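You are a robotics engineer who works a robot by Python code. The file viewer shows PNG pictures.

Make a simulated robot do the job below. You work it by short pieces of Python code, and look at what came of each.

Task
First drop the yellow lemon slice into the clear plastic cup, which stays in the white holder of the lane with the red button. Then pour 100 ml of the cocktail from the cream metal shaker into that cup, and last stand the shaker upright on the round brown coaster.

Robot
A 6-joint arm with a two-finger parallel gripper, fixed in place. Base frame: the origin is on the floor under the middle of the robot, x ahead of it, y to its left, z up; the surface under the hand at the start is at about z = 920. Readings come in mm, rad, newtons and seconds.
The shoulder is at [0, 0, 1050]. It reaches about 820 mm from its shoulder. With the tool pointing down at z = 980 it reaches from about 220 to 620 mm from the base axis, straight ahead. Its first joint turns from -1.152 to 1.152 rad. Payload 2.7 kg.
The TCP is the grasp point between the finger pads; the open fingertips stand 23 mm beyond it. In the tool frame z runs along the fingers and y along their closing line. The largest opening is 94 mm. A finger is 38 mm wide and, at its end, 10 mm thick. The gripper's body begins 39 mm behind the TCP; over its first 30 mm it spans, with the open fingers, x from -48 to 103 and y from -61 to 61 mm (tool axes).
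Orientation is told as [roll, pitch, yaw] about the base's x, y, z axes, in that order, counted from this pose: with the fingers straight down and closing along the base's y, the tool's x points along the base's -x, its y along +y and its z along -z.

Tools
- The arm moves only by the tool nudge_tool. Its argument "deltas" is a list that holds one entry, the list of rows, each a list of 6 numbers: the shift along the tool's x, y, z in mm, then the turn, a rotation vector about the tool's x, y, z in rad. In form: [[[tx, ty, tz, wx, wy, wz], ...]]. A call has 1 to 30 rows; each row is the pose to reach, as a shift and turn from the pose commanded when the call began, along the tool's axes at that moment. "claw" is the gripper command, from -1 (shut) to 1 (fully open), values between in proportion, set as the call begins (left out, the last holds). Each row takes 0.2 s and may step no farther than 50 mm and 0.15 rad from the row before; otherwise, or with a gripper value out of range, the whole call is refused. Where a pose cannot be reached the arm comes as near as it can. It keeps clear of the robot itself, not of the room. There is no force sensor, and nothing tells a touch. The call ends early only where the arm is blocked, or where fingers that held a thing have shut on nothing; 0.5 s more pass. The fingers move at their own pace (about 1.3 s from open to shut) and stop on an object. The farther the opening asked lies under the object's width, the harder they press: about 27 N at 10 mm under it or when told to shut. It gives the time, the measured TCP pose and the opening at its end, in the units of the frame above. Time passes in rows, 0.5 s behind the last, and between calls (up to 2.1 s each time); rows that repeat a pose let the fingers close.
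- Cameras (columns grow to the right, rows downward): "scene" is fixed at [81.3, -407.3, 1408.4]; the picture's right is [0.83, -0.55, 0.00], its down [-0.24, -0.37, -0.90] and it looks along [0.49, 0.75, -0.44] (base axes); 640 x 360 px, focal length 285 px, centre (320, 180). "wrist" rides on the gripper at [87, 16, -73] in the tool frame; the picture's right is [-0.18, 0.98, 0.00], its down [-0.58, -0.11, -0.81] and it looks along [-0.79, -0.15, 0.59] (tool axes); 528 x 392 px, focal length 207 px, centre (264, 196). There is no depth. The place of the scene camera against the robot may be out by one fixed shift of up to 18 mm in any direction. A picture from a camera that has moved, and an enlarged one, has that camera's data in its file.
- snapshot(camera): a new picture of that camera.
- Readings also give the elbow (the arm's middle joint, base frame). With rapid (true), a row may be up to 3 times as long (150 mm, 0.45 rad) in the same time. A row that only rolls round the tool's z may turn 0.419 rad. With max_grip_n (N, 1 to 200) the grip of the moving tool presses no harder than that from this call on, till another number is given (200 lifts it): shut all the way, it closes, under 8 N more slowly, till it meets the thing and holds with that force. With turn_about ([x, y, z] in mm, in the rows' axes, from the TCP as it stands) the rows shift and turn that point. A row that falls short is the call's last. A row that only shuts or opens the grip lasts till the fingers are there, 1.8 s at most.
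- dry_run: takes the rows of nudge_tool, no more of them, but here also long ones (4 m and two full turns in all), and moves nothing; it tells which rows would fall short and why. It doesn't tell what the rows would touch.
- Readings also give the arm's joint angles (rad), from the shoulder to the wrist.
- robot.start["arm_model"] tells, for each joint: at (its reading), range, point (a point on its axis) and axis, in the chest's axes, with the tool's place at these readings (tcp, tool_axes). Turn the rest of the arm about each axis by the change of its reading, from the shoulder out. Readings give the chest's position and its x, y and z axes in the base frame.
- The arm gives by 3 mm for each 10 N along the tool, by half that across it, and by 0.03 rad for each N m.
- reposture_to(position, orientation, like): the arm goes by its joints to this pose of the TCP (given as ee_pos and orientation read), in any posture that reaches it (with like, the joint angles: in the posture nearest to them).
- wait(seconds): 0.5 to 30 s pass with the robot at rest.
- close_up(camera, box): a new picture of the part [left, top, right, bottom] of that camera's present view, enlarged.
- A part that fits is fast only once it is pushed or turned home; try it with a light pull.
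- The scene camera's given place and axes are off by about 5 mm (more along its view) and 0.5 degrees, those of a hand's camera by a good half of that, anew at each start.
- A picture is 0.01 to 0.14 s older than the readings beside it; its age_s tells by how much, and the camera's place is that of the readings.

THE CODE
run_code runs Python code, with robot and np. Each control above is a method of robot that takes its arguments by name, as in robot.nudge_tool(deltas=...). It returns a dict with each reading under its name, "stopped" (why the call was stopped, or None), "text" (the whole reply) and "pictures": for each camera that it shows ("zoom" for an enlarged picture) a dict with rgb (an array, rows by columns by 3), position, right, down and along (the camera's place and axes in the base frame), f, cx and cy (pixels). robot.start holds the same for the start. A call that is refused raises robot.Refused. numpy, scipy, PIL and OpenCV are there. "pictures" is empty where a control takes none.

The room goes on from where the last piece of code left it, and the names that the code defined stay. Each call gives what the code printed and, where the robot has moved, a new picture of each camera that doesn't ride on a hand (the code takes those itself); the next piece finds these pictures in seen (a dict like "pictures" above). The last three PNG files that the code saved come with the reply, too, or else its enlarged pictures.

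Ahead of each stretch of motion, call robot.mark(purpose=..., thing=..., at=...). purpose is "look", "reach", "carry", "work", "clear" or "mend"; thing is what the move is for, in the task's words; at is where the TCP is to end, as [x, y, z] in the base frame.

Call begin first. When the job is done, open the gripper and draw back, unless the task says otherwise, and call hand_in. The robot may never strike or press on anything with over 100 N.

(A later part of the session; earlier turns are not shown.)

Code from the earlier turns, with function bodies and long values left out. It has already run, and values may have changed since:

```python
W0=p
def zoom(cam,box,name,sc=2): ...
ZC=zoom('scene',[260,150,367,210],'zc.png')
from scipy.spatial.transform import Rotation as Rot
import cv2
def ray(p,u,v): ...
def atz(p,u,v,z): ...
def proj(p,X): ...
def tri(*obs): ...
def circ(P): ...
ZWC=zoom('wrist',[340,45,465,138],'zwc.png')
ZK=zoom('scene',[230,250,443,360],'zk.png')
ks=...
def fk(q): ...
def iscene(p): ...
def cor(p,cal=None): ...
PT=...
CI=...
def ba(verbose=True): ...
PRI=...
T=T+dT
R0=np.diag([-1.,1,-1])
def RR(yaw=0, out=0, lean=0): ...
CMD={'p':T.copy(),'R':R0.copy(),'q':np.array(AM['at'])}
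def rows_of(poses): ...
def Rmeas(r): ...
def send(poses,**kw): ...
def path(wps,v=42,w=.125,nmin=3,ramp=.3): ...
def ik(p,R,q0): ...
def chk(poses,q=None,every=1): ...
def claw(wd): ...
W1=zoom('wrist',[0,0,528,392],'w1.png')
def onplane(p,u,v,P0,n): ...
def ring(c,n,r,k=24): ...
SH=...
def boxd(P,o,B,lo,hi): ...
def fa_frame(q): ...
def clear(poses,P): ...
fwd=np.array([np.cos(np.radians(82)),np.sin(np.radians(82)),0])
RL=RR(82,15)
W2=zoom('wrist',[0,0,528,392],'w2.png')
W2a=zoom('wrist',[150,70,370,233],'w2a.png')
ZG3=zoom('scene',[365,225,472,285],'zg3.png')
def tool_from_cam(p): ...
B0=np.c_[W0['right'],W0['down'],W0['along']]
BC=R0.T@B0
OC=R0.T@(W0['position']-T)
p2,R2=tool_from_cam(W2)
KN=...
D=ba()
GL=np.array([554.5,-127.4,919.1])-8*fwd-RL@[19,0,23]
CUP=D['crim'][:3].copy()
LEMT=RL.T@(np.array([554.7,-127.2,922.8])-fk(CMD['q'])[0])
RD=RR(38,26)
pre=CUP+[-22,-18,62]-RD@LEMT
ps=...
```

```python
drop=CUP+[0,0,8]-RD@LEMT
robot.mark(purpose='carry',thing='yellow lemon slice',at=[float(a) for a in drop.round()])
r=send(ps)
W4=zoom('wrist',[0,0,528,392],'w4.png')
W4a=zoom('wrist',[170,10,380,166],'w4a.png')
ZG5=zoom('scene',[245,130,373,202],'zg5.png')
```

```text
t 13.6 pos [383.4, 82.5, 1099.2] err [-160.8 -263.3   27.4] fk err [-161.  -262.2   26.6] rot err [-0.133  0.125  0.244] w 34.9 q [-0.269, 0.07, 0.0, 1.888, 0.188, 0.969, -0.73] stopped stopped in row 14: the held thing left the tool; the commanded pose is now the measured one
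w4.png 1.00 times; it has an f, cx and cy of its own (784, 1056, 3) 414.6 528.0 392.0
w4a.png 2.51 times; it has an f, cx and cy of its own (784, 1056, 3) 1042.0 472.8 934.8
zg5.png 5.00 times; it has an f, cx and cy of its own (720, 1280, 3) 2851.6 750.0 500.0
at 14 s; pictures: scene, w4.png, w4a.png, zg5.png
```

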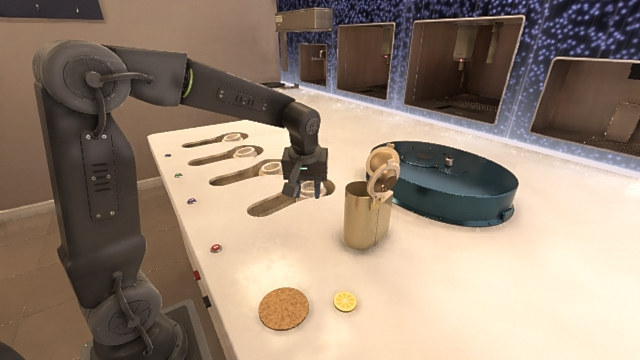

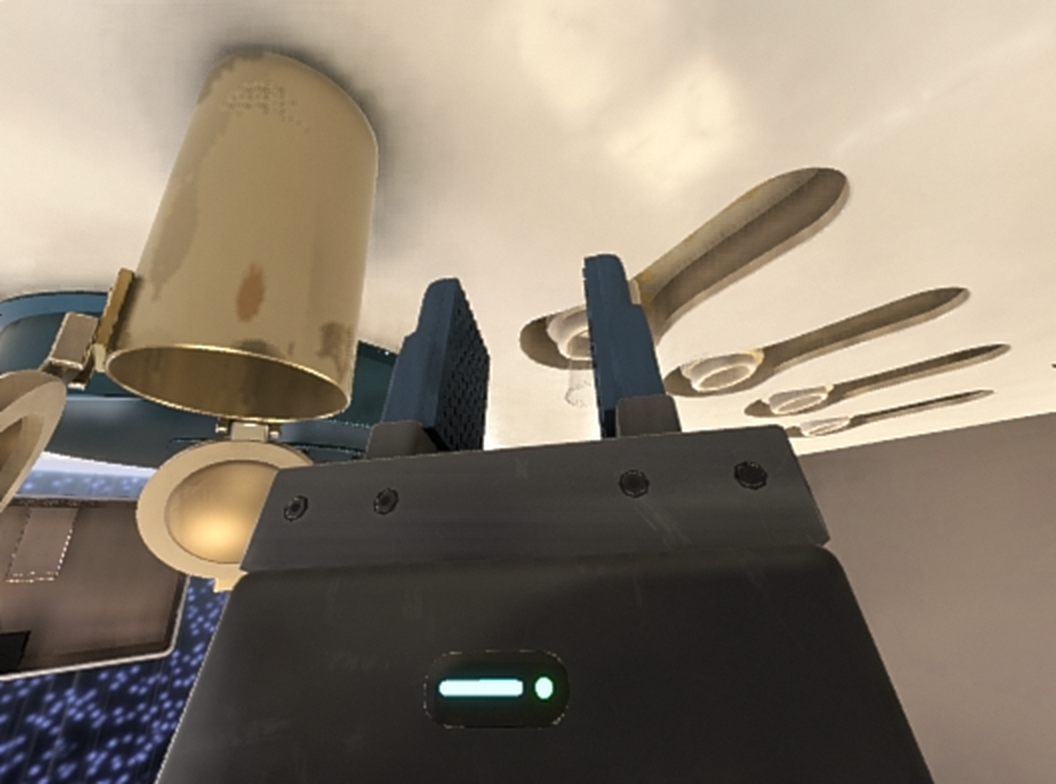

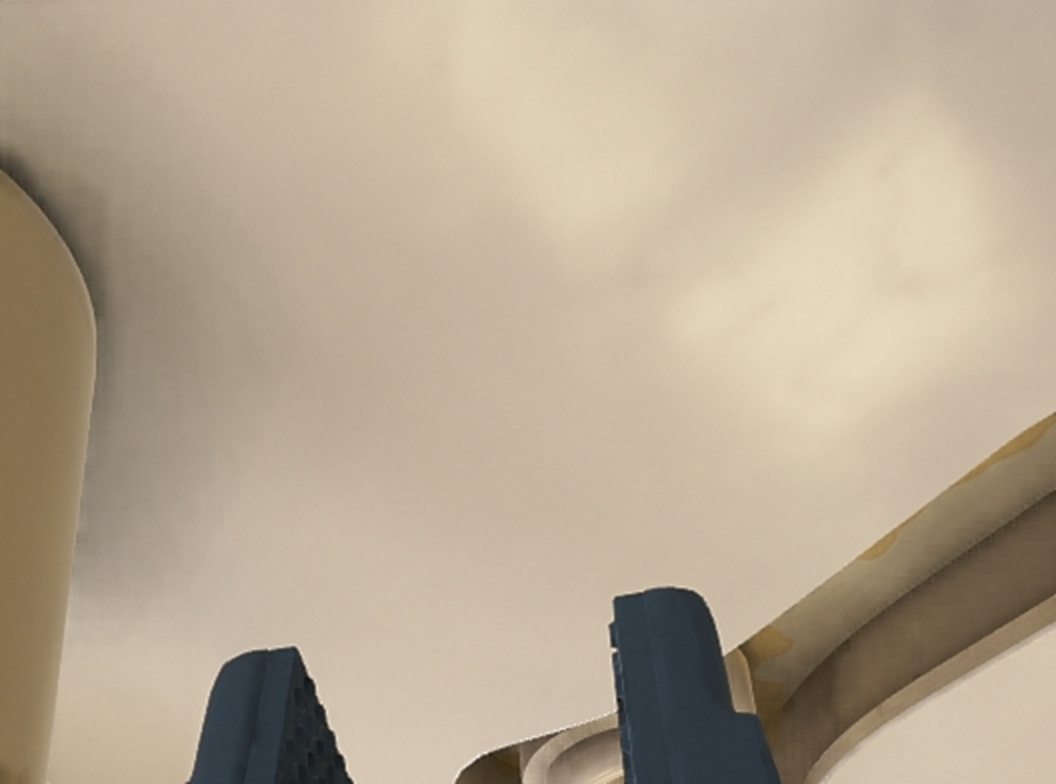

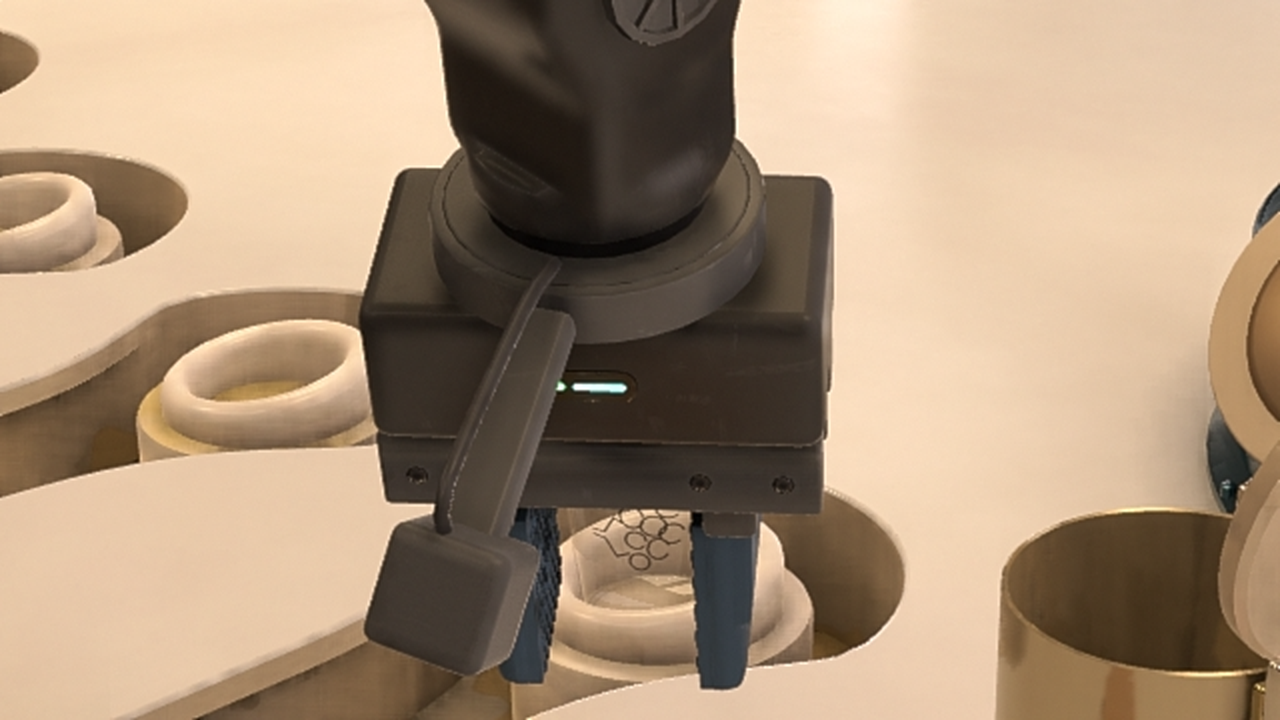

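```python
CMD['p']=(np.array(r['ee_pos'])+fk(CMD['q'])[0]+tool_from_cam(W4)[0])/3;CMD['R']=Rot.from_matrix([Rmeas(r),fk(CMD['q'])[1],tool_from_cam(W4)[1]]).mean().as_matrix()
print(CMD['p'],r['ee_pos'],tool_from_cam(W4)[0])
ZL=zoom('scene',[255,265,383,337],'zl.png')
def yellow_ell(p):
    a=p['rgb'].astype(int);hsv=cv2.cvtColor(p['rgb'],cv2.COLOR_RGB2HSV);m=((hsv[...,0]>=18)&(hsv[...,0]<32)&(hsv[...,1]>120)&(hsv[...,2]>170)).astype(np.uint8)
    m=cv2.morphologyEx(m,cv2.MORPH_CLOSE,np.ones((15,15),np.uint8));c=max(cv2.findContours(m,cv2.RETR_EXTERNAL,cv2.CHAIN_APPROX_NONE)[0],key=cv2.contourArea)[:,0]
    return c
c=yellow_ell(ZL);print(circ([atz(cor(ZL),u,v,925.3) for u,v in c[::10]]))
print('coaster',circ([atz(cor(ZK),*q,925.5) for q in ks]))
W4b=zoom('wrist',[0,10,300,300],'w4b.png')
```

```text
[ 383.515   83.002 1098.696] [383.4, 82.5, 1099.2] [ 383.942   82.845 1098.451]
zl.png 5.00 times; it has an f, cx and cy of its own (720, 1280, 3) 2851.6 650.0 -850.0
[ 353.7 -108.3   24.5    0.3]
coaster [243.  -52.   50.    0.3]
w4b.png 1.35 times; it has an f, cx and cy of its own (784, 1056, 3) 560.6 713.8 502.8
at 14 s; pictures: zl.png, w4b.png
```

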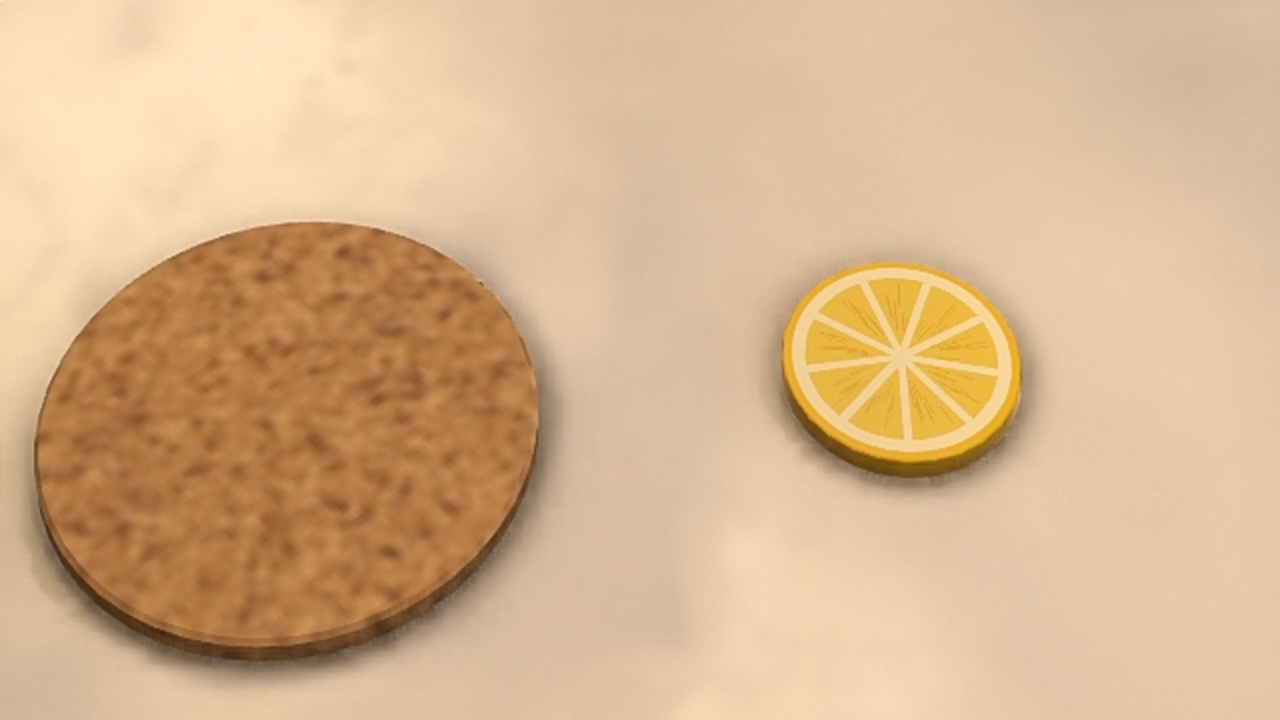

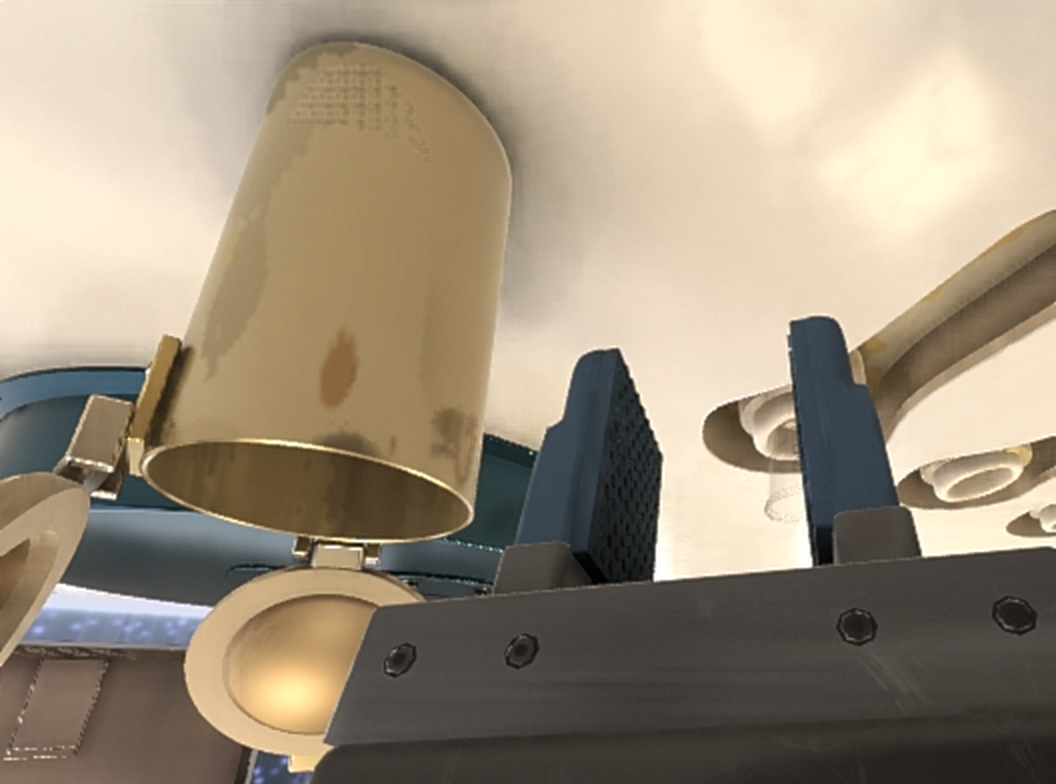

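```python
RL=RR(22,0);GL=np.array([353.9,-107.8,943.2])
ps=path([([362,-35,1045],RR(33,6)),(GL+[0,0,20],RL)],ramp=.25)
robot.mark(purpose='mend',thing='yellow lemon slice',at=[354,-108,943])
r=send(ps,claw=claw(66))
W5a=zoom('wrist',[150,50,370,213],'w5a.png')
ZG6=zoom('scene',[290,255,397,315],'zg6.png')
p5,R5=tool_from_cam(W5a);print(p5,Rot.from_matrix(R5@RL.T).as_rotvec(),Rot.from_matrix(fk(CMD['q'])[1]@RL.T).as_rotvec())
```

```text
t 15.6 pos [351.1, -107.3, 963.8] err [-2.8  0.5  0.6] fk err [-2.5  0.6  0.3] rot err [-0.003 -0.001  0.005] w 66.1 q [0.162, 0.302, 0.0, 2.077, -0.005, 0.761, -0.546] stopped None
w5a.png 2.40 times; it has an f, cx and cy of its own (784, 1056, 3) 995.2 547.2 701.6
zg6.png 5.98 times; it has an f, cx and cy of its own (720, 1280, 3) 3411.4 358.8 -896.0
[ 352.351 -107.72   963.305] [-0.004 -0.003  0.004] [-0.004 -0.001  0.004]
at 16 s; pictures: scene, w5a.png, zg6.png
```

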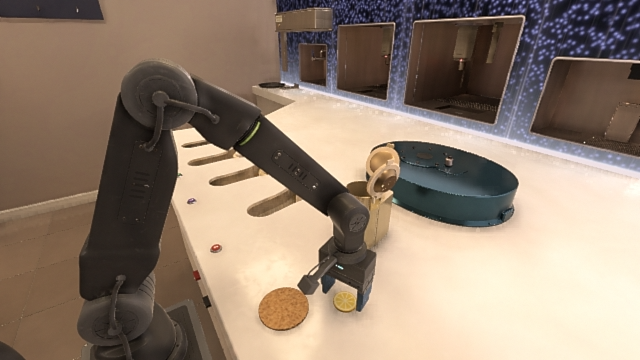

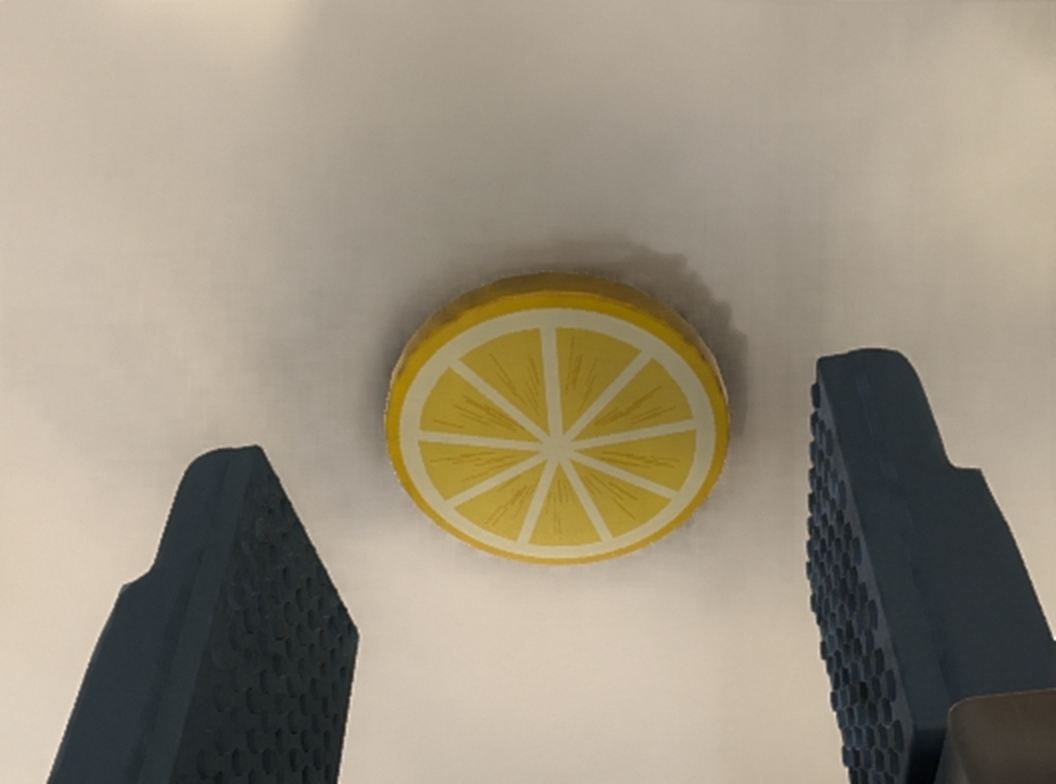

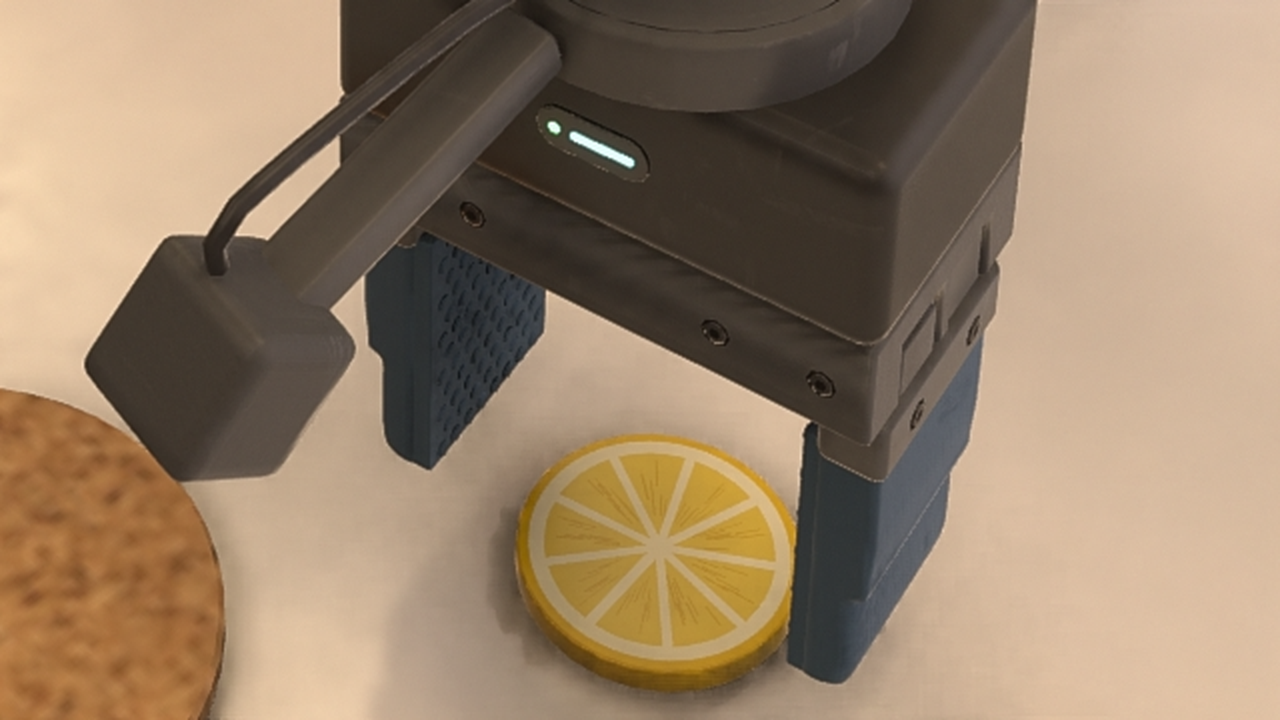

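```python
KN+=[(ZG6,p5+R5@[19,33,23],(430,470)),(ZG6,p5+R5@[-19,33,23],(545,335)),(ZG6,p5+R5@[19,-33,23],(787,662))]
PT['lemon2']=[(W5a,556,447),(ZG6,659,547)]
PRI.append(lambda D:(D['lemon2'][2]-D['lemon'][2])/.3)
CI['srim'].append((W4b,[(140,468),(165,446),(240,437),(320,443),(400,464),(455,490),(475,517),(450,537),(380,543),(300,536),(220,518),(160,491)]))
D=ba()
GL=np.array([D['lemon2'][0]+1.8,D['lemon2'][1]-.3,D['lemon2'][2]-5+23-0.9]);print(GL)
r=send(path([(GL,RL)],v=12))
r=send([(GL,RL)],claw=claw(36),max_grip_n=5)
W6a=zoom('wrist',[150,70,370,233],'w6a.png')
ZG7=zoom('scene',[290,260,397,320],'zg7.png')
```

```text
{'s': array([ 6.055,  6.023, -8.021, -0.009,  0.008,  0.001]), 'w': array([-0.543, -0.449, -4.757, -0.002, -0.004,  0.001])} known [ 0.3  0.4  0.3 -0.1 -0.6  0.5  0.2  0.2 -1.4  1.1 -1.1  1.7  1.1  0.5  1.2 -0.1  0.6  0.8 -0.  -0.1 -1.6 -1.2 -1.5  0.2  0.7  0.2  1.2  0.8 -1.2
  0.9  0.5 -0.5  0.5  1.3  0.8 -0.5 -1.4 -0. ] extra [-0.3  0.   0.9 -0.1]
lemon [ 555.1 -127.   924.8] +- [0.4 0.5 0.6] rms 0.68
tabL [ 619.    66.2 1160.5] +- [1.4 0.8 1. ] rms 0.07
tabR [ 622.9   48.2 1160.7] +- [1.4 0.8 1. ] rms 0.13
plate_bn [ 494.1  -16.6 1043.3] +- [0.6 0.6 0.9] rms 0.59
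plate_tn [ 493.5  -16.3 1074.5] +- [0.9 0.7 1. ] rms 0.19
plate_bf [ 521.2  -18.3 1044.4] +- [2.5 2.2 3. ] rms 0.17
riv1 [ 500.1  -19.3 1052.2] +- [2.  2.1 2.7] rms 0.55
riv2 [ 512.9  -20.5 1053.6] +- [2.5 2.3 2.9] rms 0.46
blk1 [530.5 -10.9 920.3] +- [0.4 0.6 0.7] rms 0.32
blk2 [602.8  11.8 920.8] +- [0.6 0.8 0.7] rms 0.73
str [ 507.4  -51.2 1124.2] +- [0.8 0.5 0.7] rms 0.73
lemon2 [ 353.2 -107.3  924.8] +- [0.7 0.5 0.7] rms 0.46
srim [ 507.2   28.9 1077.9   43.5] +- [0.6 0.4 0.4 0.2] rms 0.85
crim [567.8 363.1 987.   42.6] +- [1.6 1.7 1.8 0.4] rms 0.76
sbot [507.3  28.9 923.   42.6] +- [0.6 0.5 1.2 0.6] rms 0.27
lem [ 554.5 -127.5  925.5   24.5] +- [0.3 0.4 0.5 0.2] rms 0.46
[ 355.01  -107.632  941.873]
t 16.6 pos [354.3, -106.9, 943.6] err [-0.7  0.7  1.7] fk err [-0.4  1.   1.4] rot err [-0.003 -0.001  0.005] w 66.1 q [0.159, 0.354, 0.0, 2.082, -0.005, 0.703, -0.543] stopped None
t 18.4 pos [354.3, -107.0, 943.5] err [-0.7  0.6  1.6] fk err [-0.4  1.   1.4] rot err [-0.003 -0.001  0.005] w 47.1 q [0.159, 0.354, 0.0, 2.082, -0.005, 0.703, -0.543] stopped None
w6a.png 2.40 times; it has an f, cx and cy of its own (784, 1056, 3) 995.2 547.2 605.6
zg7.png 5.98 times; it has an f, cx and cy of its own (720, 1280, 3) 3411.4 358.8 -955.8
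at 18 s; pictures: scene, w6a.png, zg7.png
```

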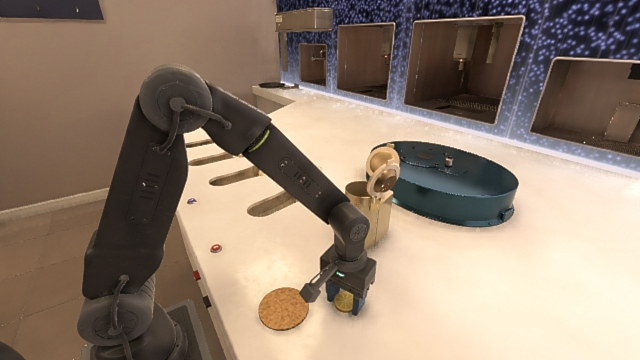

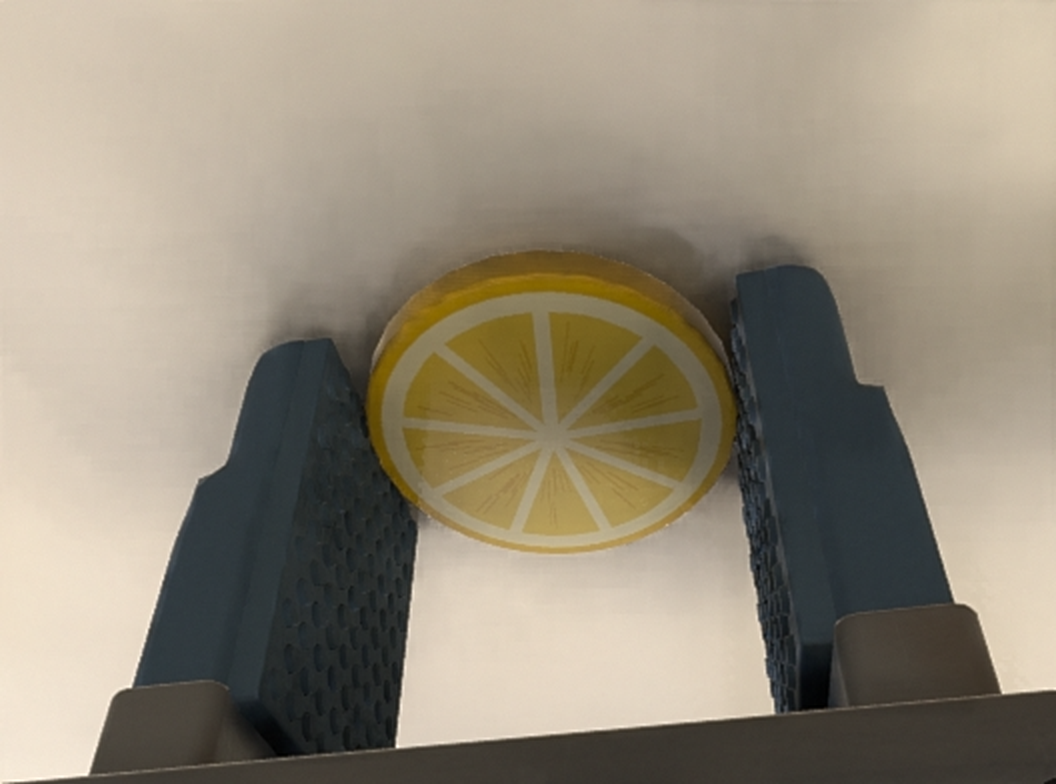

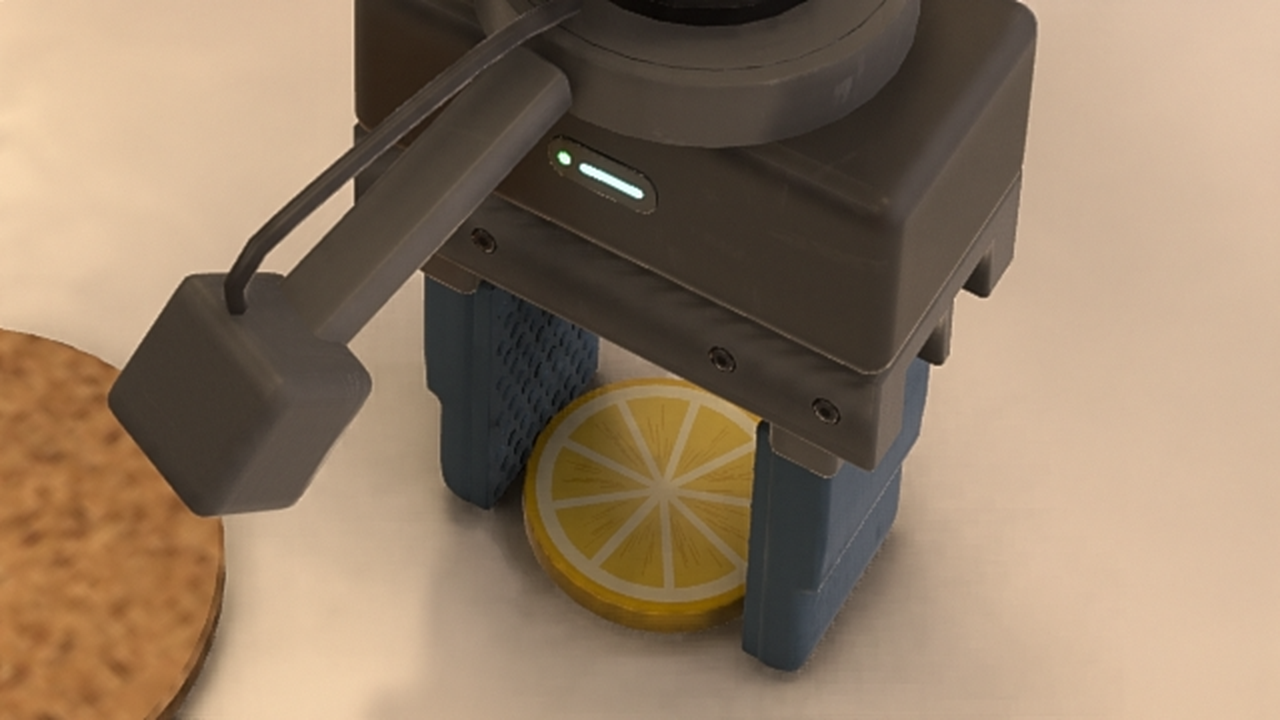

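```python
LEMT=np.array([0.5,0,21.])
RD=RR(38,24);drop=CUP+[0,0,10]-RD@LEMT
robot.mark(purpose='carry',thing='yellow lemon slice',at=[float(a) for a in drop.round()])
ps=path([([355,-102,962],RR(22,0)),([372,10,985],RR(25,3))],v=28,ramp=.3)
clear(ps[-1:],SH)
r=send(ps)
W7a=zoom('wrist',[150,70,370,233],'w7a.png')
```

```text
0 [372.  10. 985.] [-0.15  0.25  0.    2.06  0.02  0.78 -0.3 ] e 0.0 forearm 100 body 42 cam 99
t 20.6 pos [371.5, 12.3, 983.7] err [-0.5  2.3 -1.3] fk err [-1.2  2.1 -1.2] rot err [ 0.001  0.002 -0.001] w 46.7 q [-0.157, 0.25, 0.0, 2.068, 0.021, 0.775, -0.293] stopped None
w7a.png 2.40 times; it has an f, cx and cy of its own (784, 1056, 3) 995.2 547.2 605.6
at 21 s; pictures: scene, w7a.png
```

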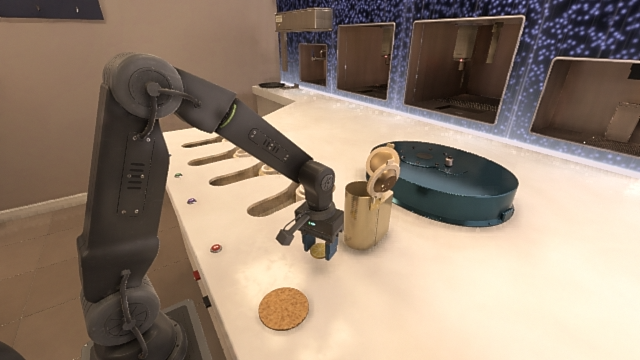

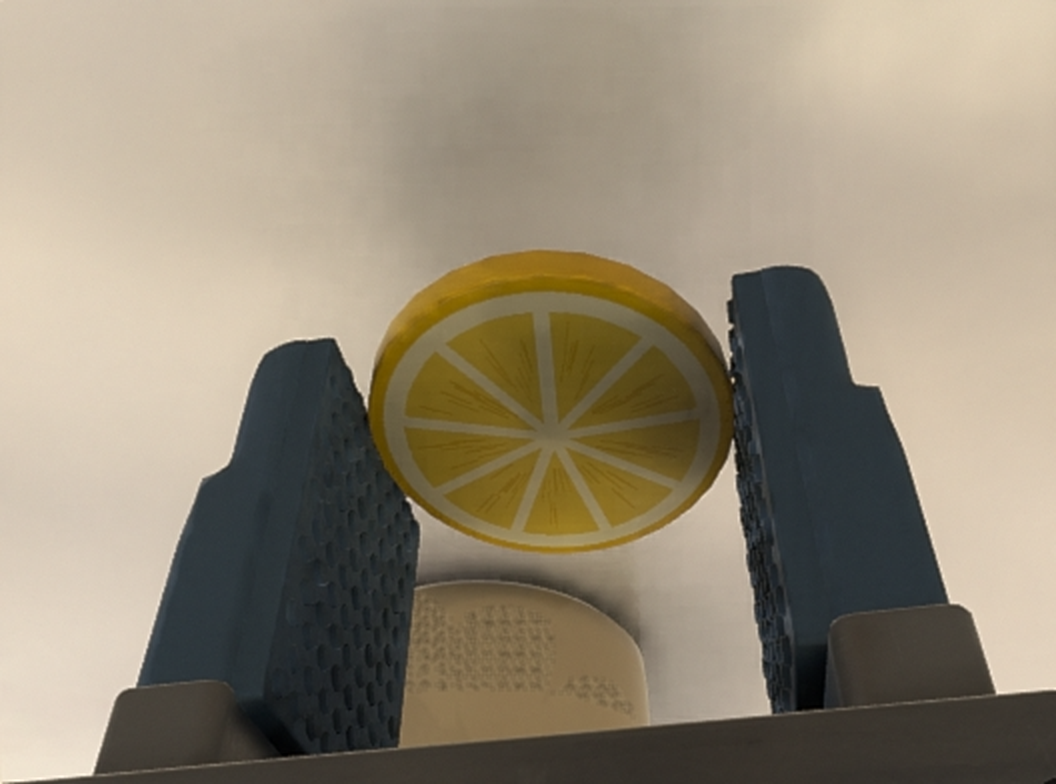

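```python
pre=drop+[-40,-42,36]
ps=path([([410,160,1020],RR(31,10)),(pre,RR(37,20))],v=32,ramp=.3)
clear(ps,SH)
r=send(ps)
W8=zoom('wrist',[0,0,528,392],'w8.png')
W8a=zoom('wrist',[170,0,380,156],'w8a.png')
ZG8=zoom('scene',[245,130,373,202],'zg8.png')
```

```text
0 [372.  11. 985.] [-0.15  0.25  0.    2.06  0.02  0.78 -0.3 ] e 0.0 forearm 101 body 42 cam 98
1 [373.  18. 987.] [-0.17  0.25  0.    2.06  0.02  0.78 -0.29] e 0.0 forearm 108 body 43 cam 97
2 [375.  35. 991.] [-0.21  0.24  0.    2.05  0.03  0.78 -0.26] e 0.0 forearm 114 body 39 cam 94
3 [380.  61. 997.] [-0.28  0.24  0.    2.03  0.03  0.78 -0.21] e 0.0 forearm 124 body 26 cam 93
4 [ 387.   91. 1004.] [-0.34  0.25  0.    1.99  0.02  0.79 -0.16] e 0.0 forearm 137 body 23 cam 96
5 [ 396.  120. 1011.] [-0.41  0.28  0.    1.93  0.02  0.79 -0.12] e 0.0 forearm 150 body 33 cam 104
6 [ 406.  148. 1018.] [-0.46  0.3   0.    1.87  0.02  0.8  -0.09] e 0.0 forearm 164 body 51 cam 116
7 [ 417.  176. 1023.] [-0.5   0.34  0.    1.8   0.01  0.81 -0.06] e 0.0 forearm 179 body 70 cam 130
8 [ 430.  203. 1029.] [-0.54  0.39  0.    1.72  0.01  0.82 -0.03] e 0.0 forearm 193 body 85 cam 145
9 [ 446.  229. 1034.] [-0.57  0.44  0.    1.62  0.01  0.83 -0.02] e 0.0 forearm 208 body 98 cam 157
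10 [ 465.  255. 1039.] [-0.59  0.51  0.    1.51  0.01  0.86 -0.01] e 0.0 forearm 223 body 114 cam 166
11 [ 485.  279. 1044.] [-0.61  0.58  0.    1.38  0.01  0.88 -0.01] e 0.0 forearm 237 body 132 cam 173
12 [ 503.  299. 1047.] [-0.62  0.65  0.    1.25  0.01  0.91 -0.02] e 0.0 forearm 245 body 149 cam 178
13 [ 515.  311. 1049.] [-0.62  0.7   0.    1.16  0.01  0.94 -0.02] e 0.0 forearm 249 body 160 cam 182
14 [ 520.  317. 1050.] [-0.62  0.72  0.    1.12  0.01  0.95 -0.02] e 0.0 forearm 251 body 165 cam 184
15 [ 521.  317. 1050.] [-0.62  0.73  0.    1.11  0.01  0.95 -0.03] e 0.0 forearm 251 body 166 cam 184
t 24.2 pos [520.2, 319.5, 1048.8] err [-1.   2.1 -1.7] fk err [-1.3  1.3 -1.6] rot err [ 0.001 -0.006 -0.005] w 46.1 q [-0.628, 0.724, 0.0, 1.124, 0.007, 0.941, -0.016] stopped None
w8.png 1.00 times; it has an f, cx and cy of its own (784, 1056, 3) 414.6 528.0 392.0
w8a.png 2.51 times; it has an f, cx and cy of its own (784, 1056, 3) 1042.0 472.8 985.0
zg8.png 5.00 times; it has an f, cx and cy of its own (720, 1280, 3) 2851.6 750.0 500.0
at 24 s; pictures: scene, w8.png, w8a.png, zg8.png
```

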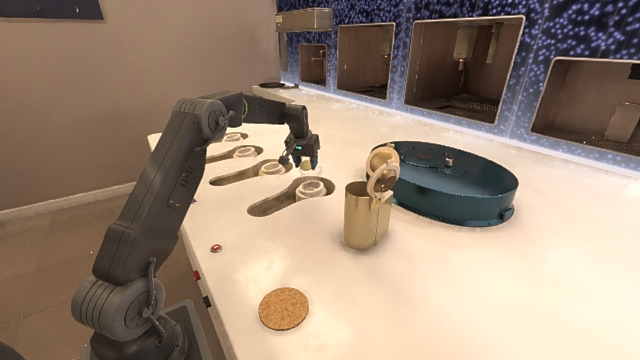

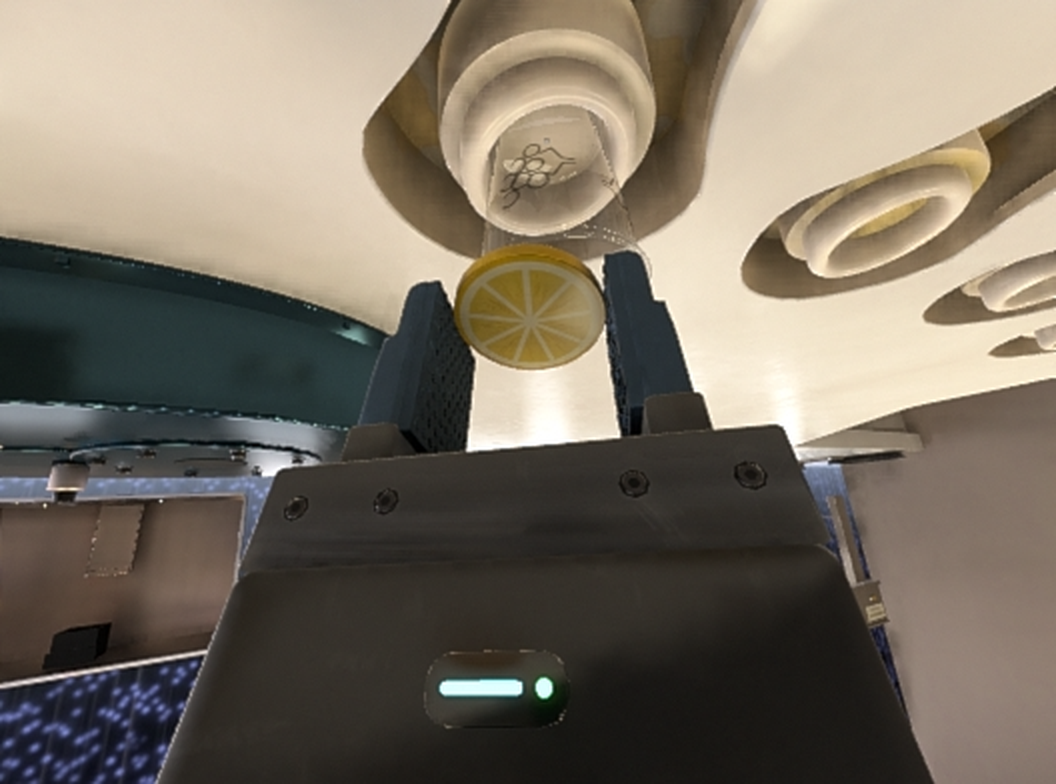

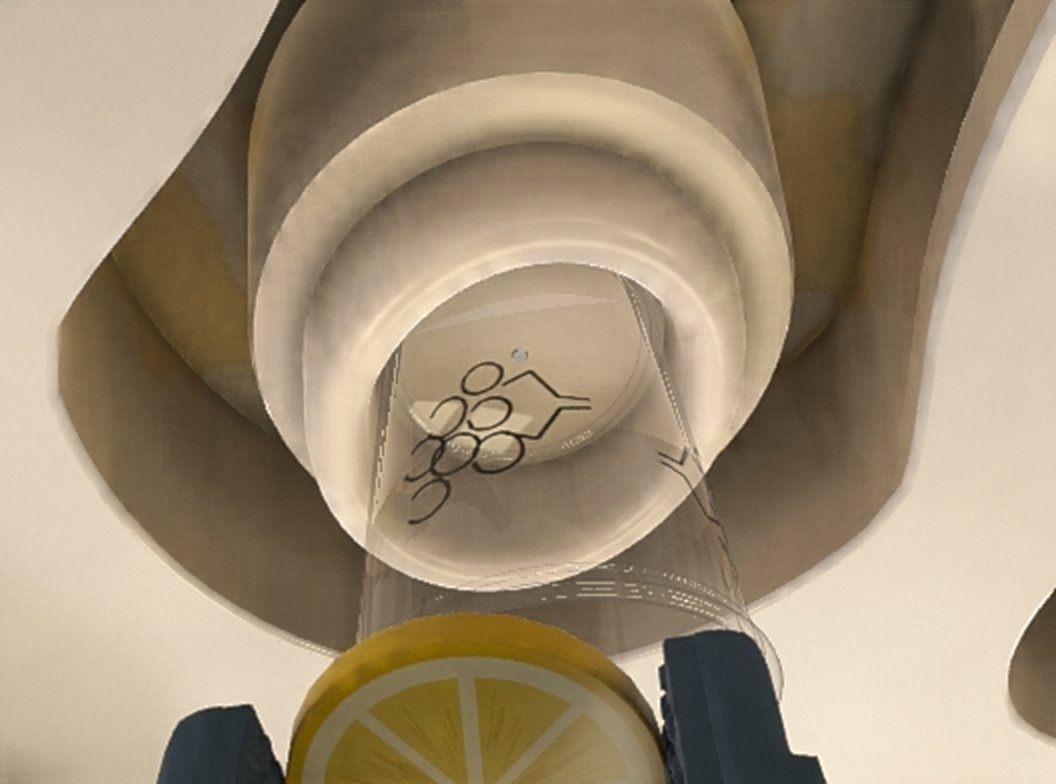

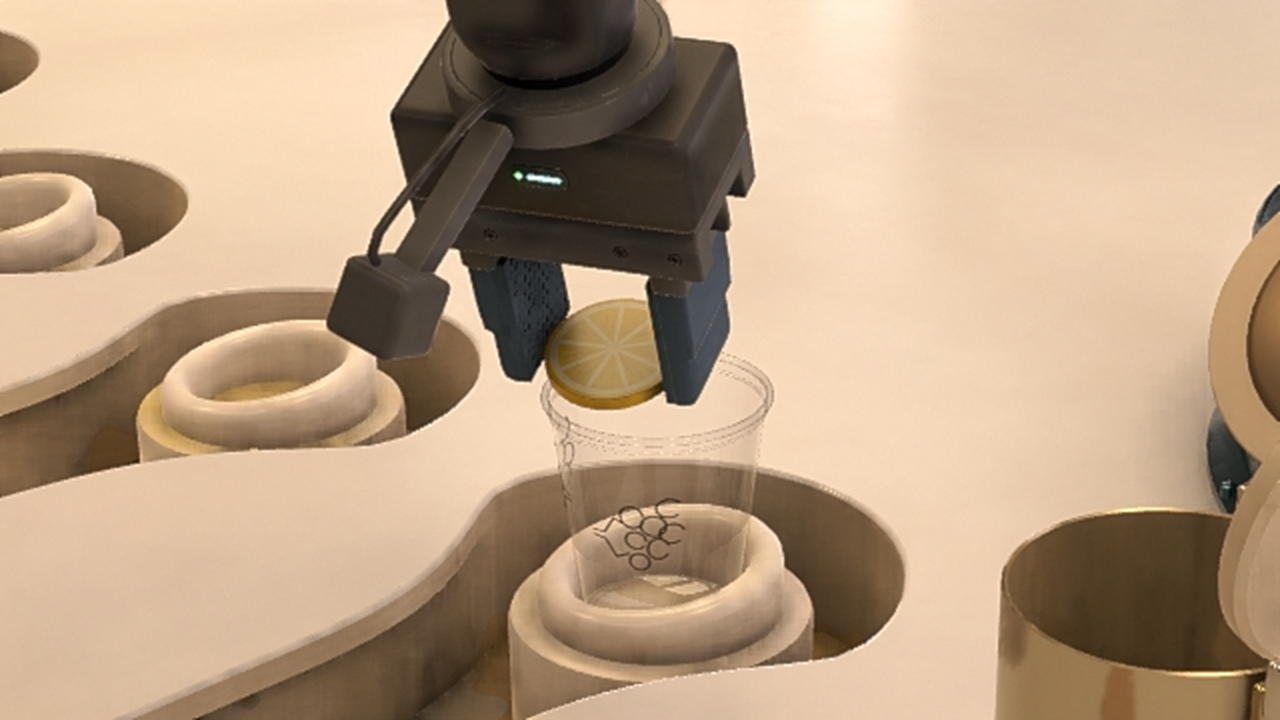

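```python
W8b=zoom('wrist',[228,42,340,125],'w8b.png')
PT['lg1']=[(ZC,586,433),(W8a,482,378),(ZWC,460,428)]
PT['lg2']=[(ZC,581,407),(W8a,490,412),(ZWC,474,440)]
PT['lg3']=[(ZC,575,381),(W8a,498,452),(ZWC,491,455)]
PT['lg4']=[(ZC,531,397),(W8a,590,404),(ZWC,548,399)]
CI['crim'].append((W8a,[(780,690),(765,645),(720,608),(660,587),(600,581),(540,587)]))
D=ba(False)
for k in('crim','lg1','lg2','lg3','lg4'):print(k,D[k])
CUP=D['crim'][:3].copy()
assert np.linalg.norm(CUP-[567.8,363.1,987])<10
RD=RR(37,21);drop=CUP+[0,0,15]-RD@LEMT
ps=path([(drop+[-8,-8,14],RD),(drop,RD)],v=22)
chk(ps[-1:])
r=send(ps)
W9=zoom('wrist',[120,0,420,223],'w9.png')
ZG9=zoom('scene',[245,140,373,212],'zg9.png')
```

```text
w8b.png 4.72 times; it has an f, cx and cy of its own (784, 1056, 3) 1955.0 339.4 1452.8
crim [567.424 362.055 987.365  42.193]
lg1 [544.206 338.959 936.586]
lg2 [542.614 338.95  945.435]
lg3 [541.583 339.347 954.55 ]
lg4 [535.156 354.486 944.5  ]
0 [ 562.  358. 1022.] [-0.64  0.98  0.    0.74  0.    1.05 -0.01] e 0.0 elbow [ 226.  168. 1204.] wrist [ 512.  321. 1183.]
t 25.7 pos [560.3, 358.0, 1023.6] err [-1.5  0.2  1.5] fk err [-0.6 -0.5  1.1] rot err [ 0.001  0.004 -0.002] w 46.1 q [-0.639, 0.984, 0.0, 0.735, 0.005, 1.061, -0.003] stopped None
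w9.png 1.76 times; it has an f, cx and cy of its own (784, 1056, 3) 729.0 507.0 689.0
zg9.png 5.00 times; it has an f, cx and cy of its own (720, 1280, 3) 2851.6 750.0 400.0
at 26 s; pictures: scene, w8b.png, w9.png, zg9.png
```

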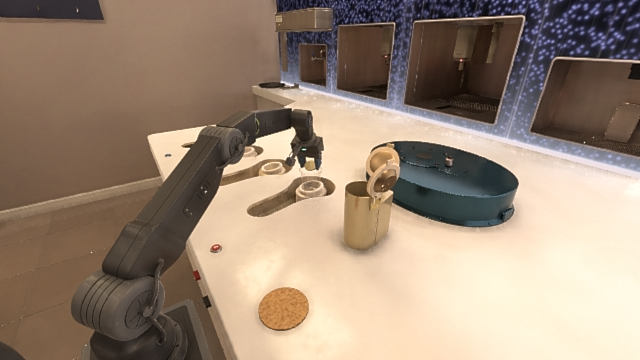

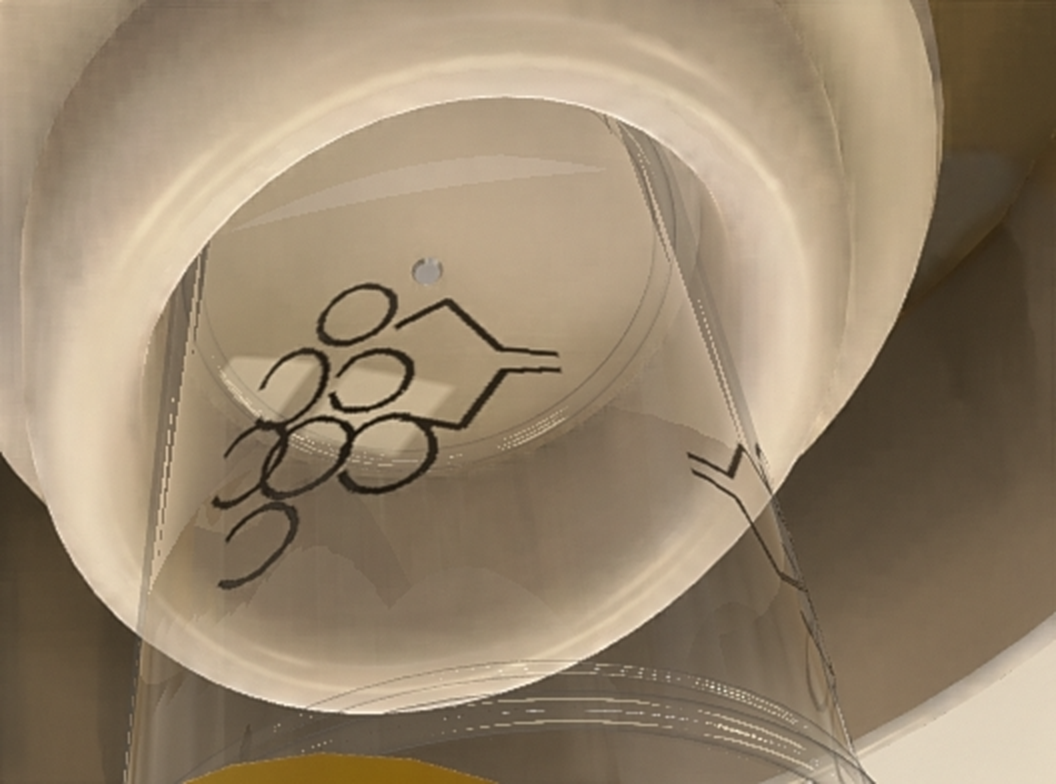

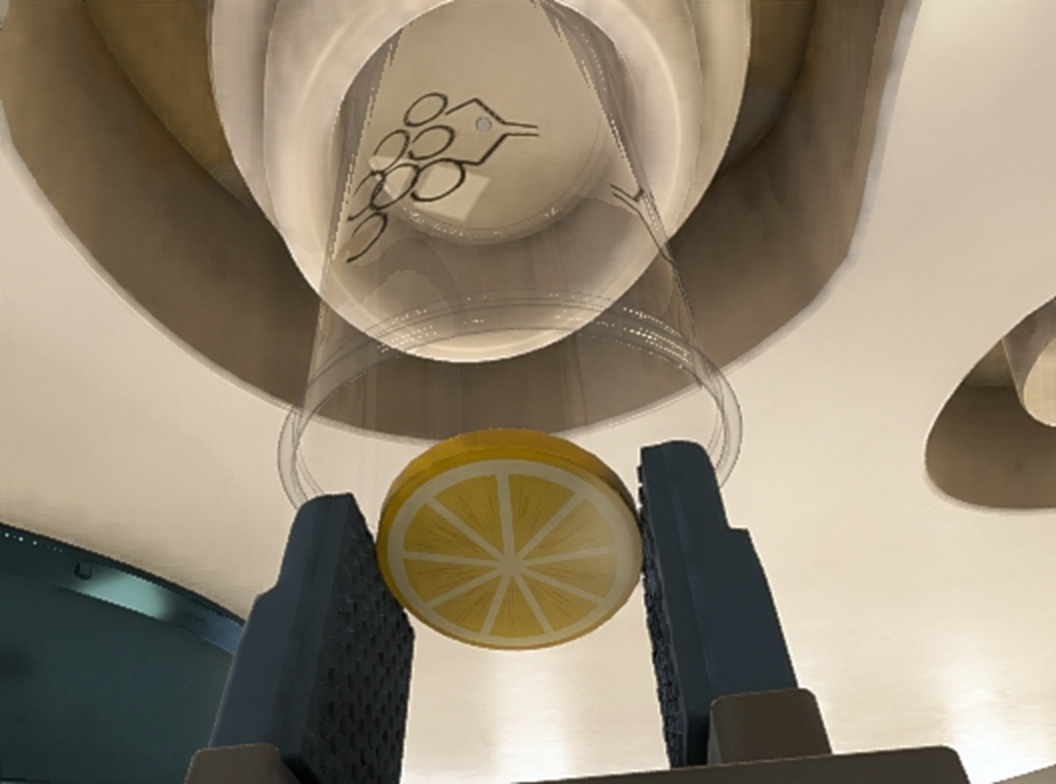

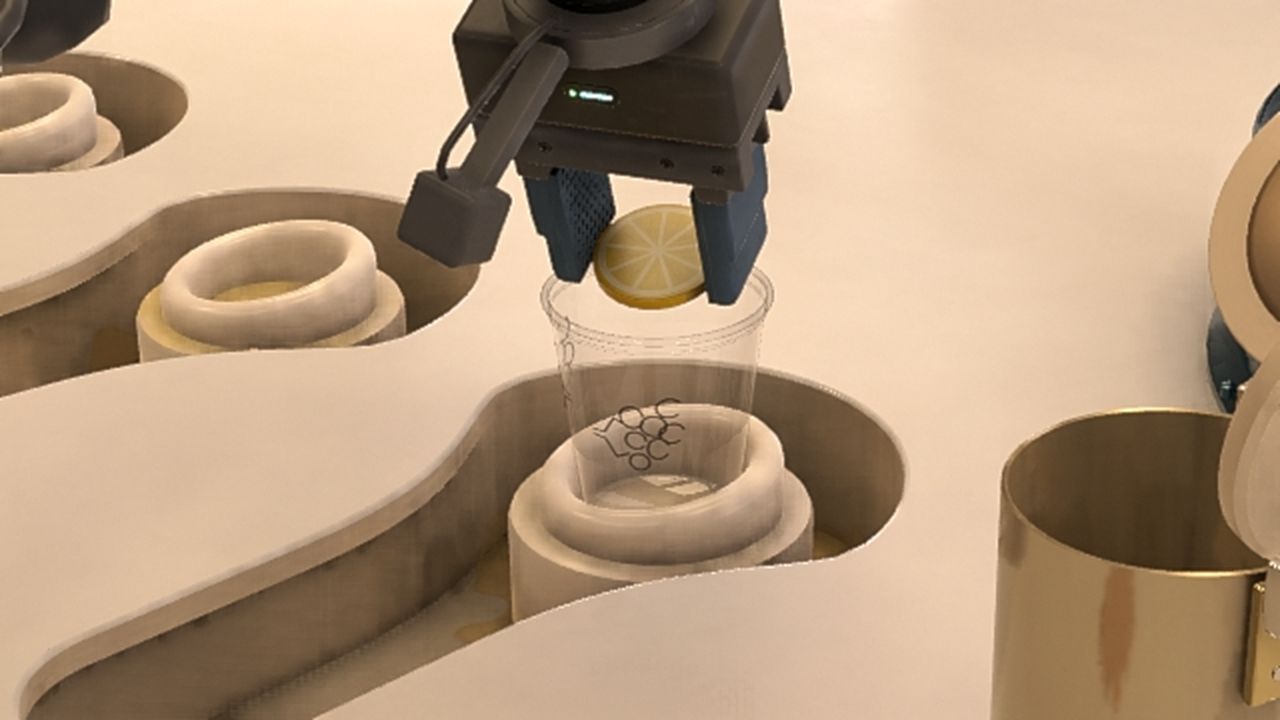

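```python
W9b=zoom('wrist',[195,0,335,104],'w9b.png')
robot.mark(purpose='clear',thing='yellow lemon slice',at=[float(a) for a in drop.round()])
r=send([(drop,RD)],claw=claw(62))
W10=zoom('wrist',[195,0,335,104],'w10.png')
ZC10=zoom('scene',[260,150,367,210],'zc10.png')
```

```text
w9b.png 3.77 times; it has an f, cx and cy of its own (784, 1056, 3) 1563.0 520.4 1477.6
t 26.5 pos [560.5, 356.7, 1022.3] err [-1.3 -1.1  0.2] fk err [-0.5 -0.4  0.5] rot err [-0.002  0.008 -0.002] w 62.1 q [-0.639, 0.984, 0.0, 0.737, 0.005, 1.058, -0.003] stopped None
w10.png 3.77 times; it has an f, cx and cy of its own (784, 1056, 3) 1563.0 520.4 1477.6
zc10.png 5.98 times; it has an f, cx and cy of its own (720, 1280, 3) 3411.4 717.8 360.0
at 27 s; pictures: scene, w9b.png, w10.png, zc10.png
```

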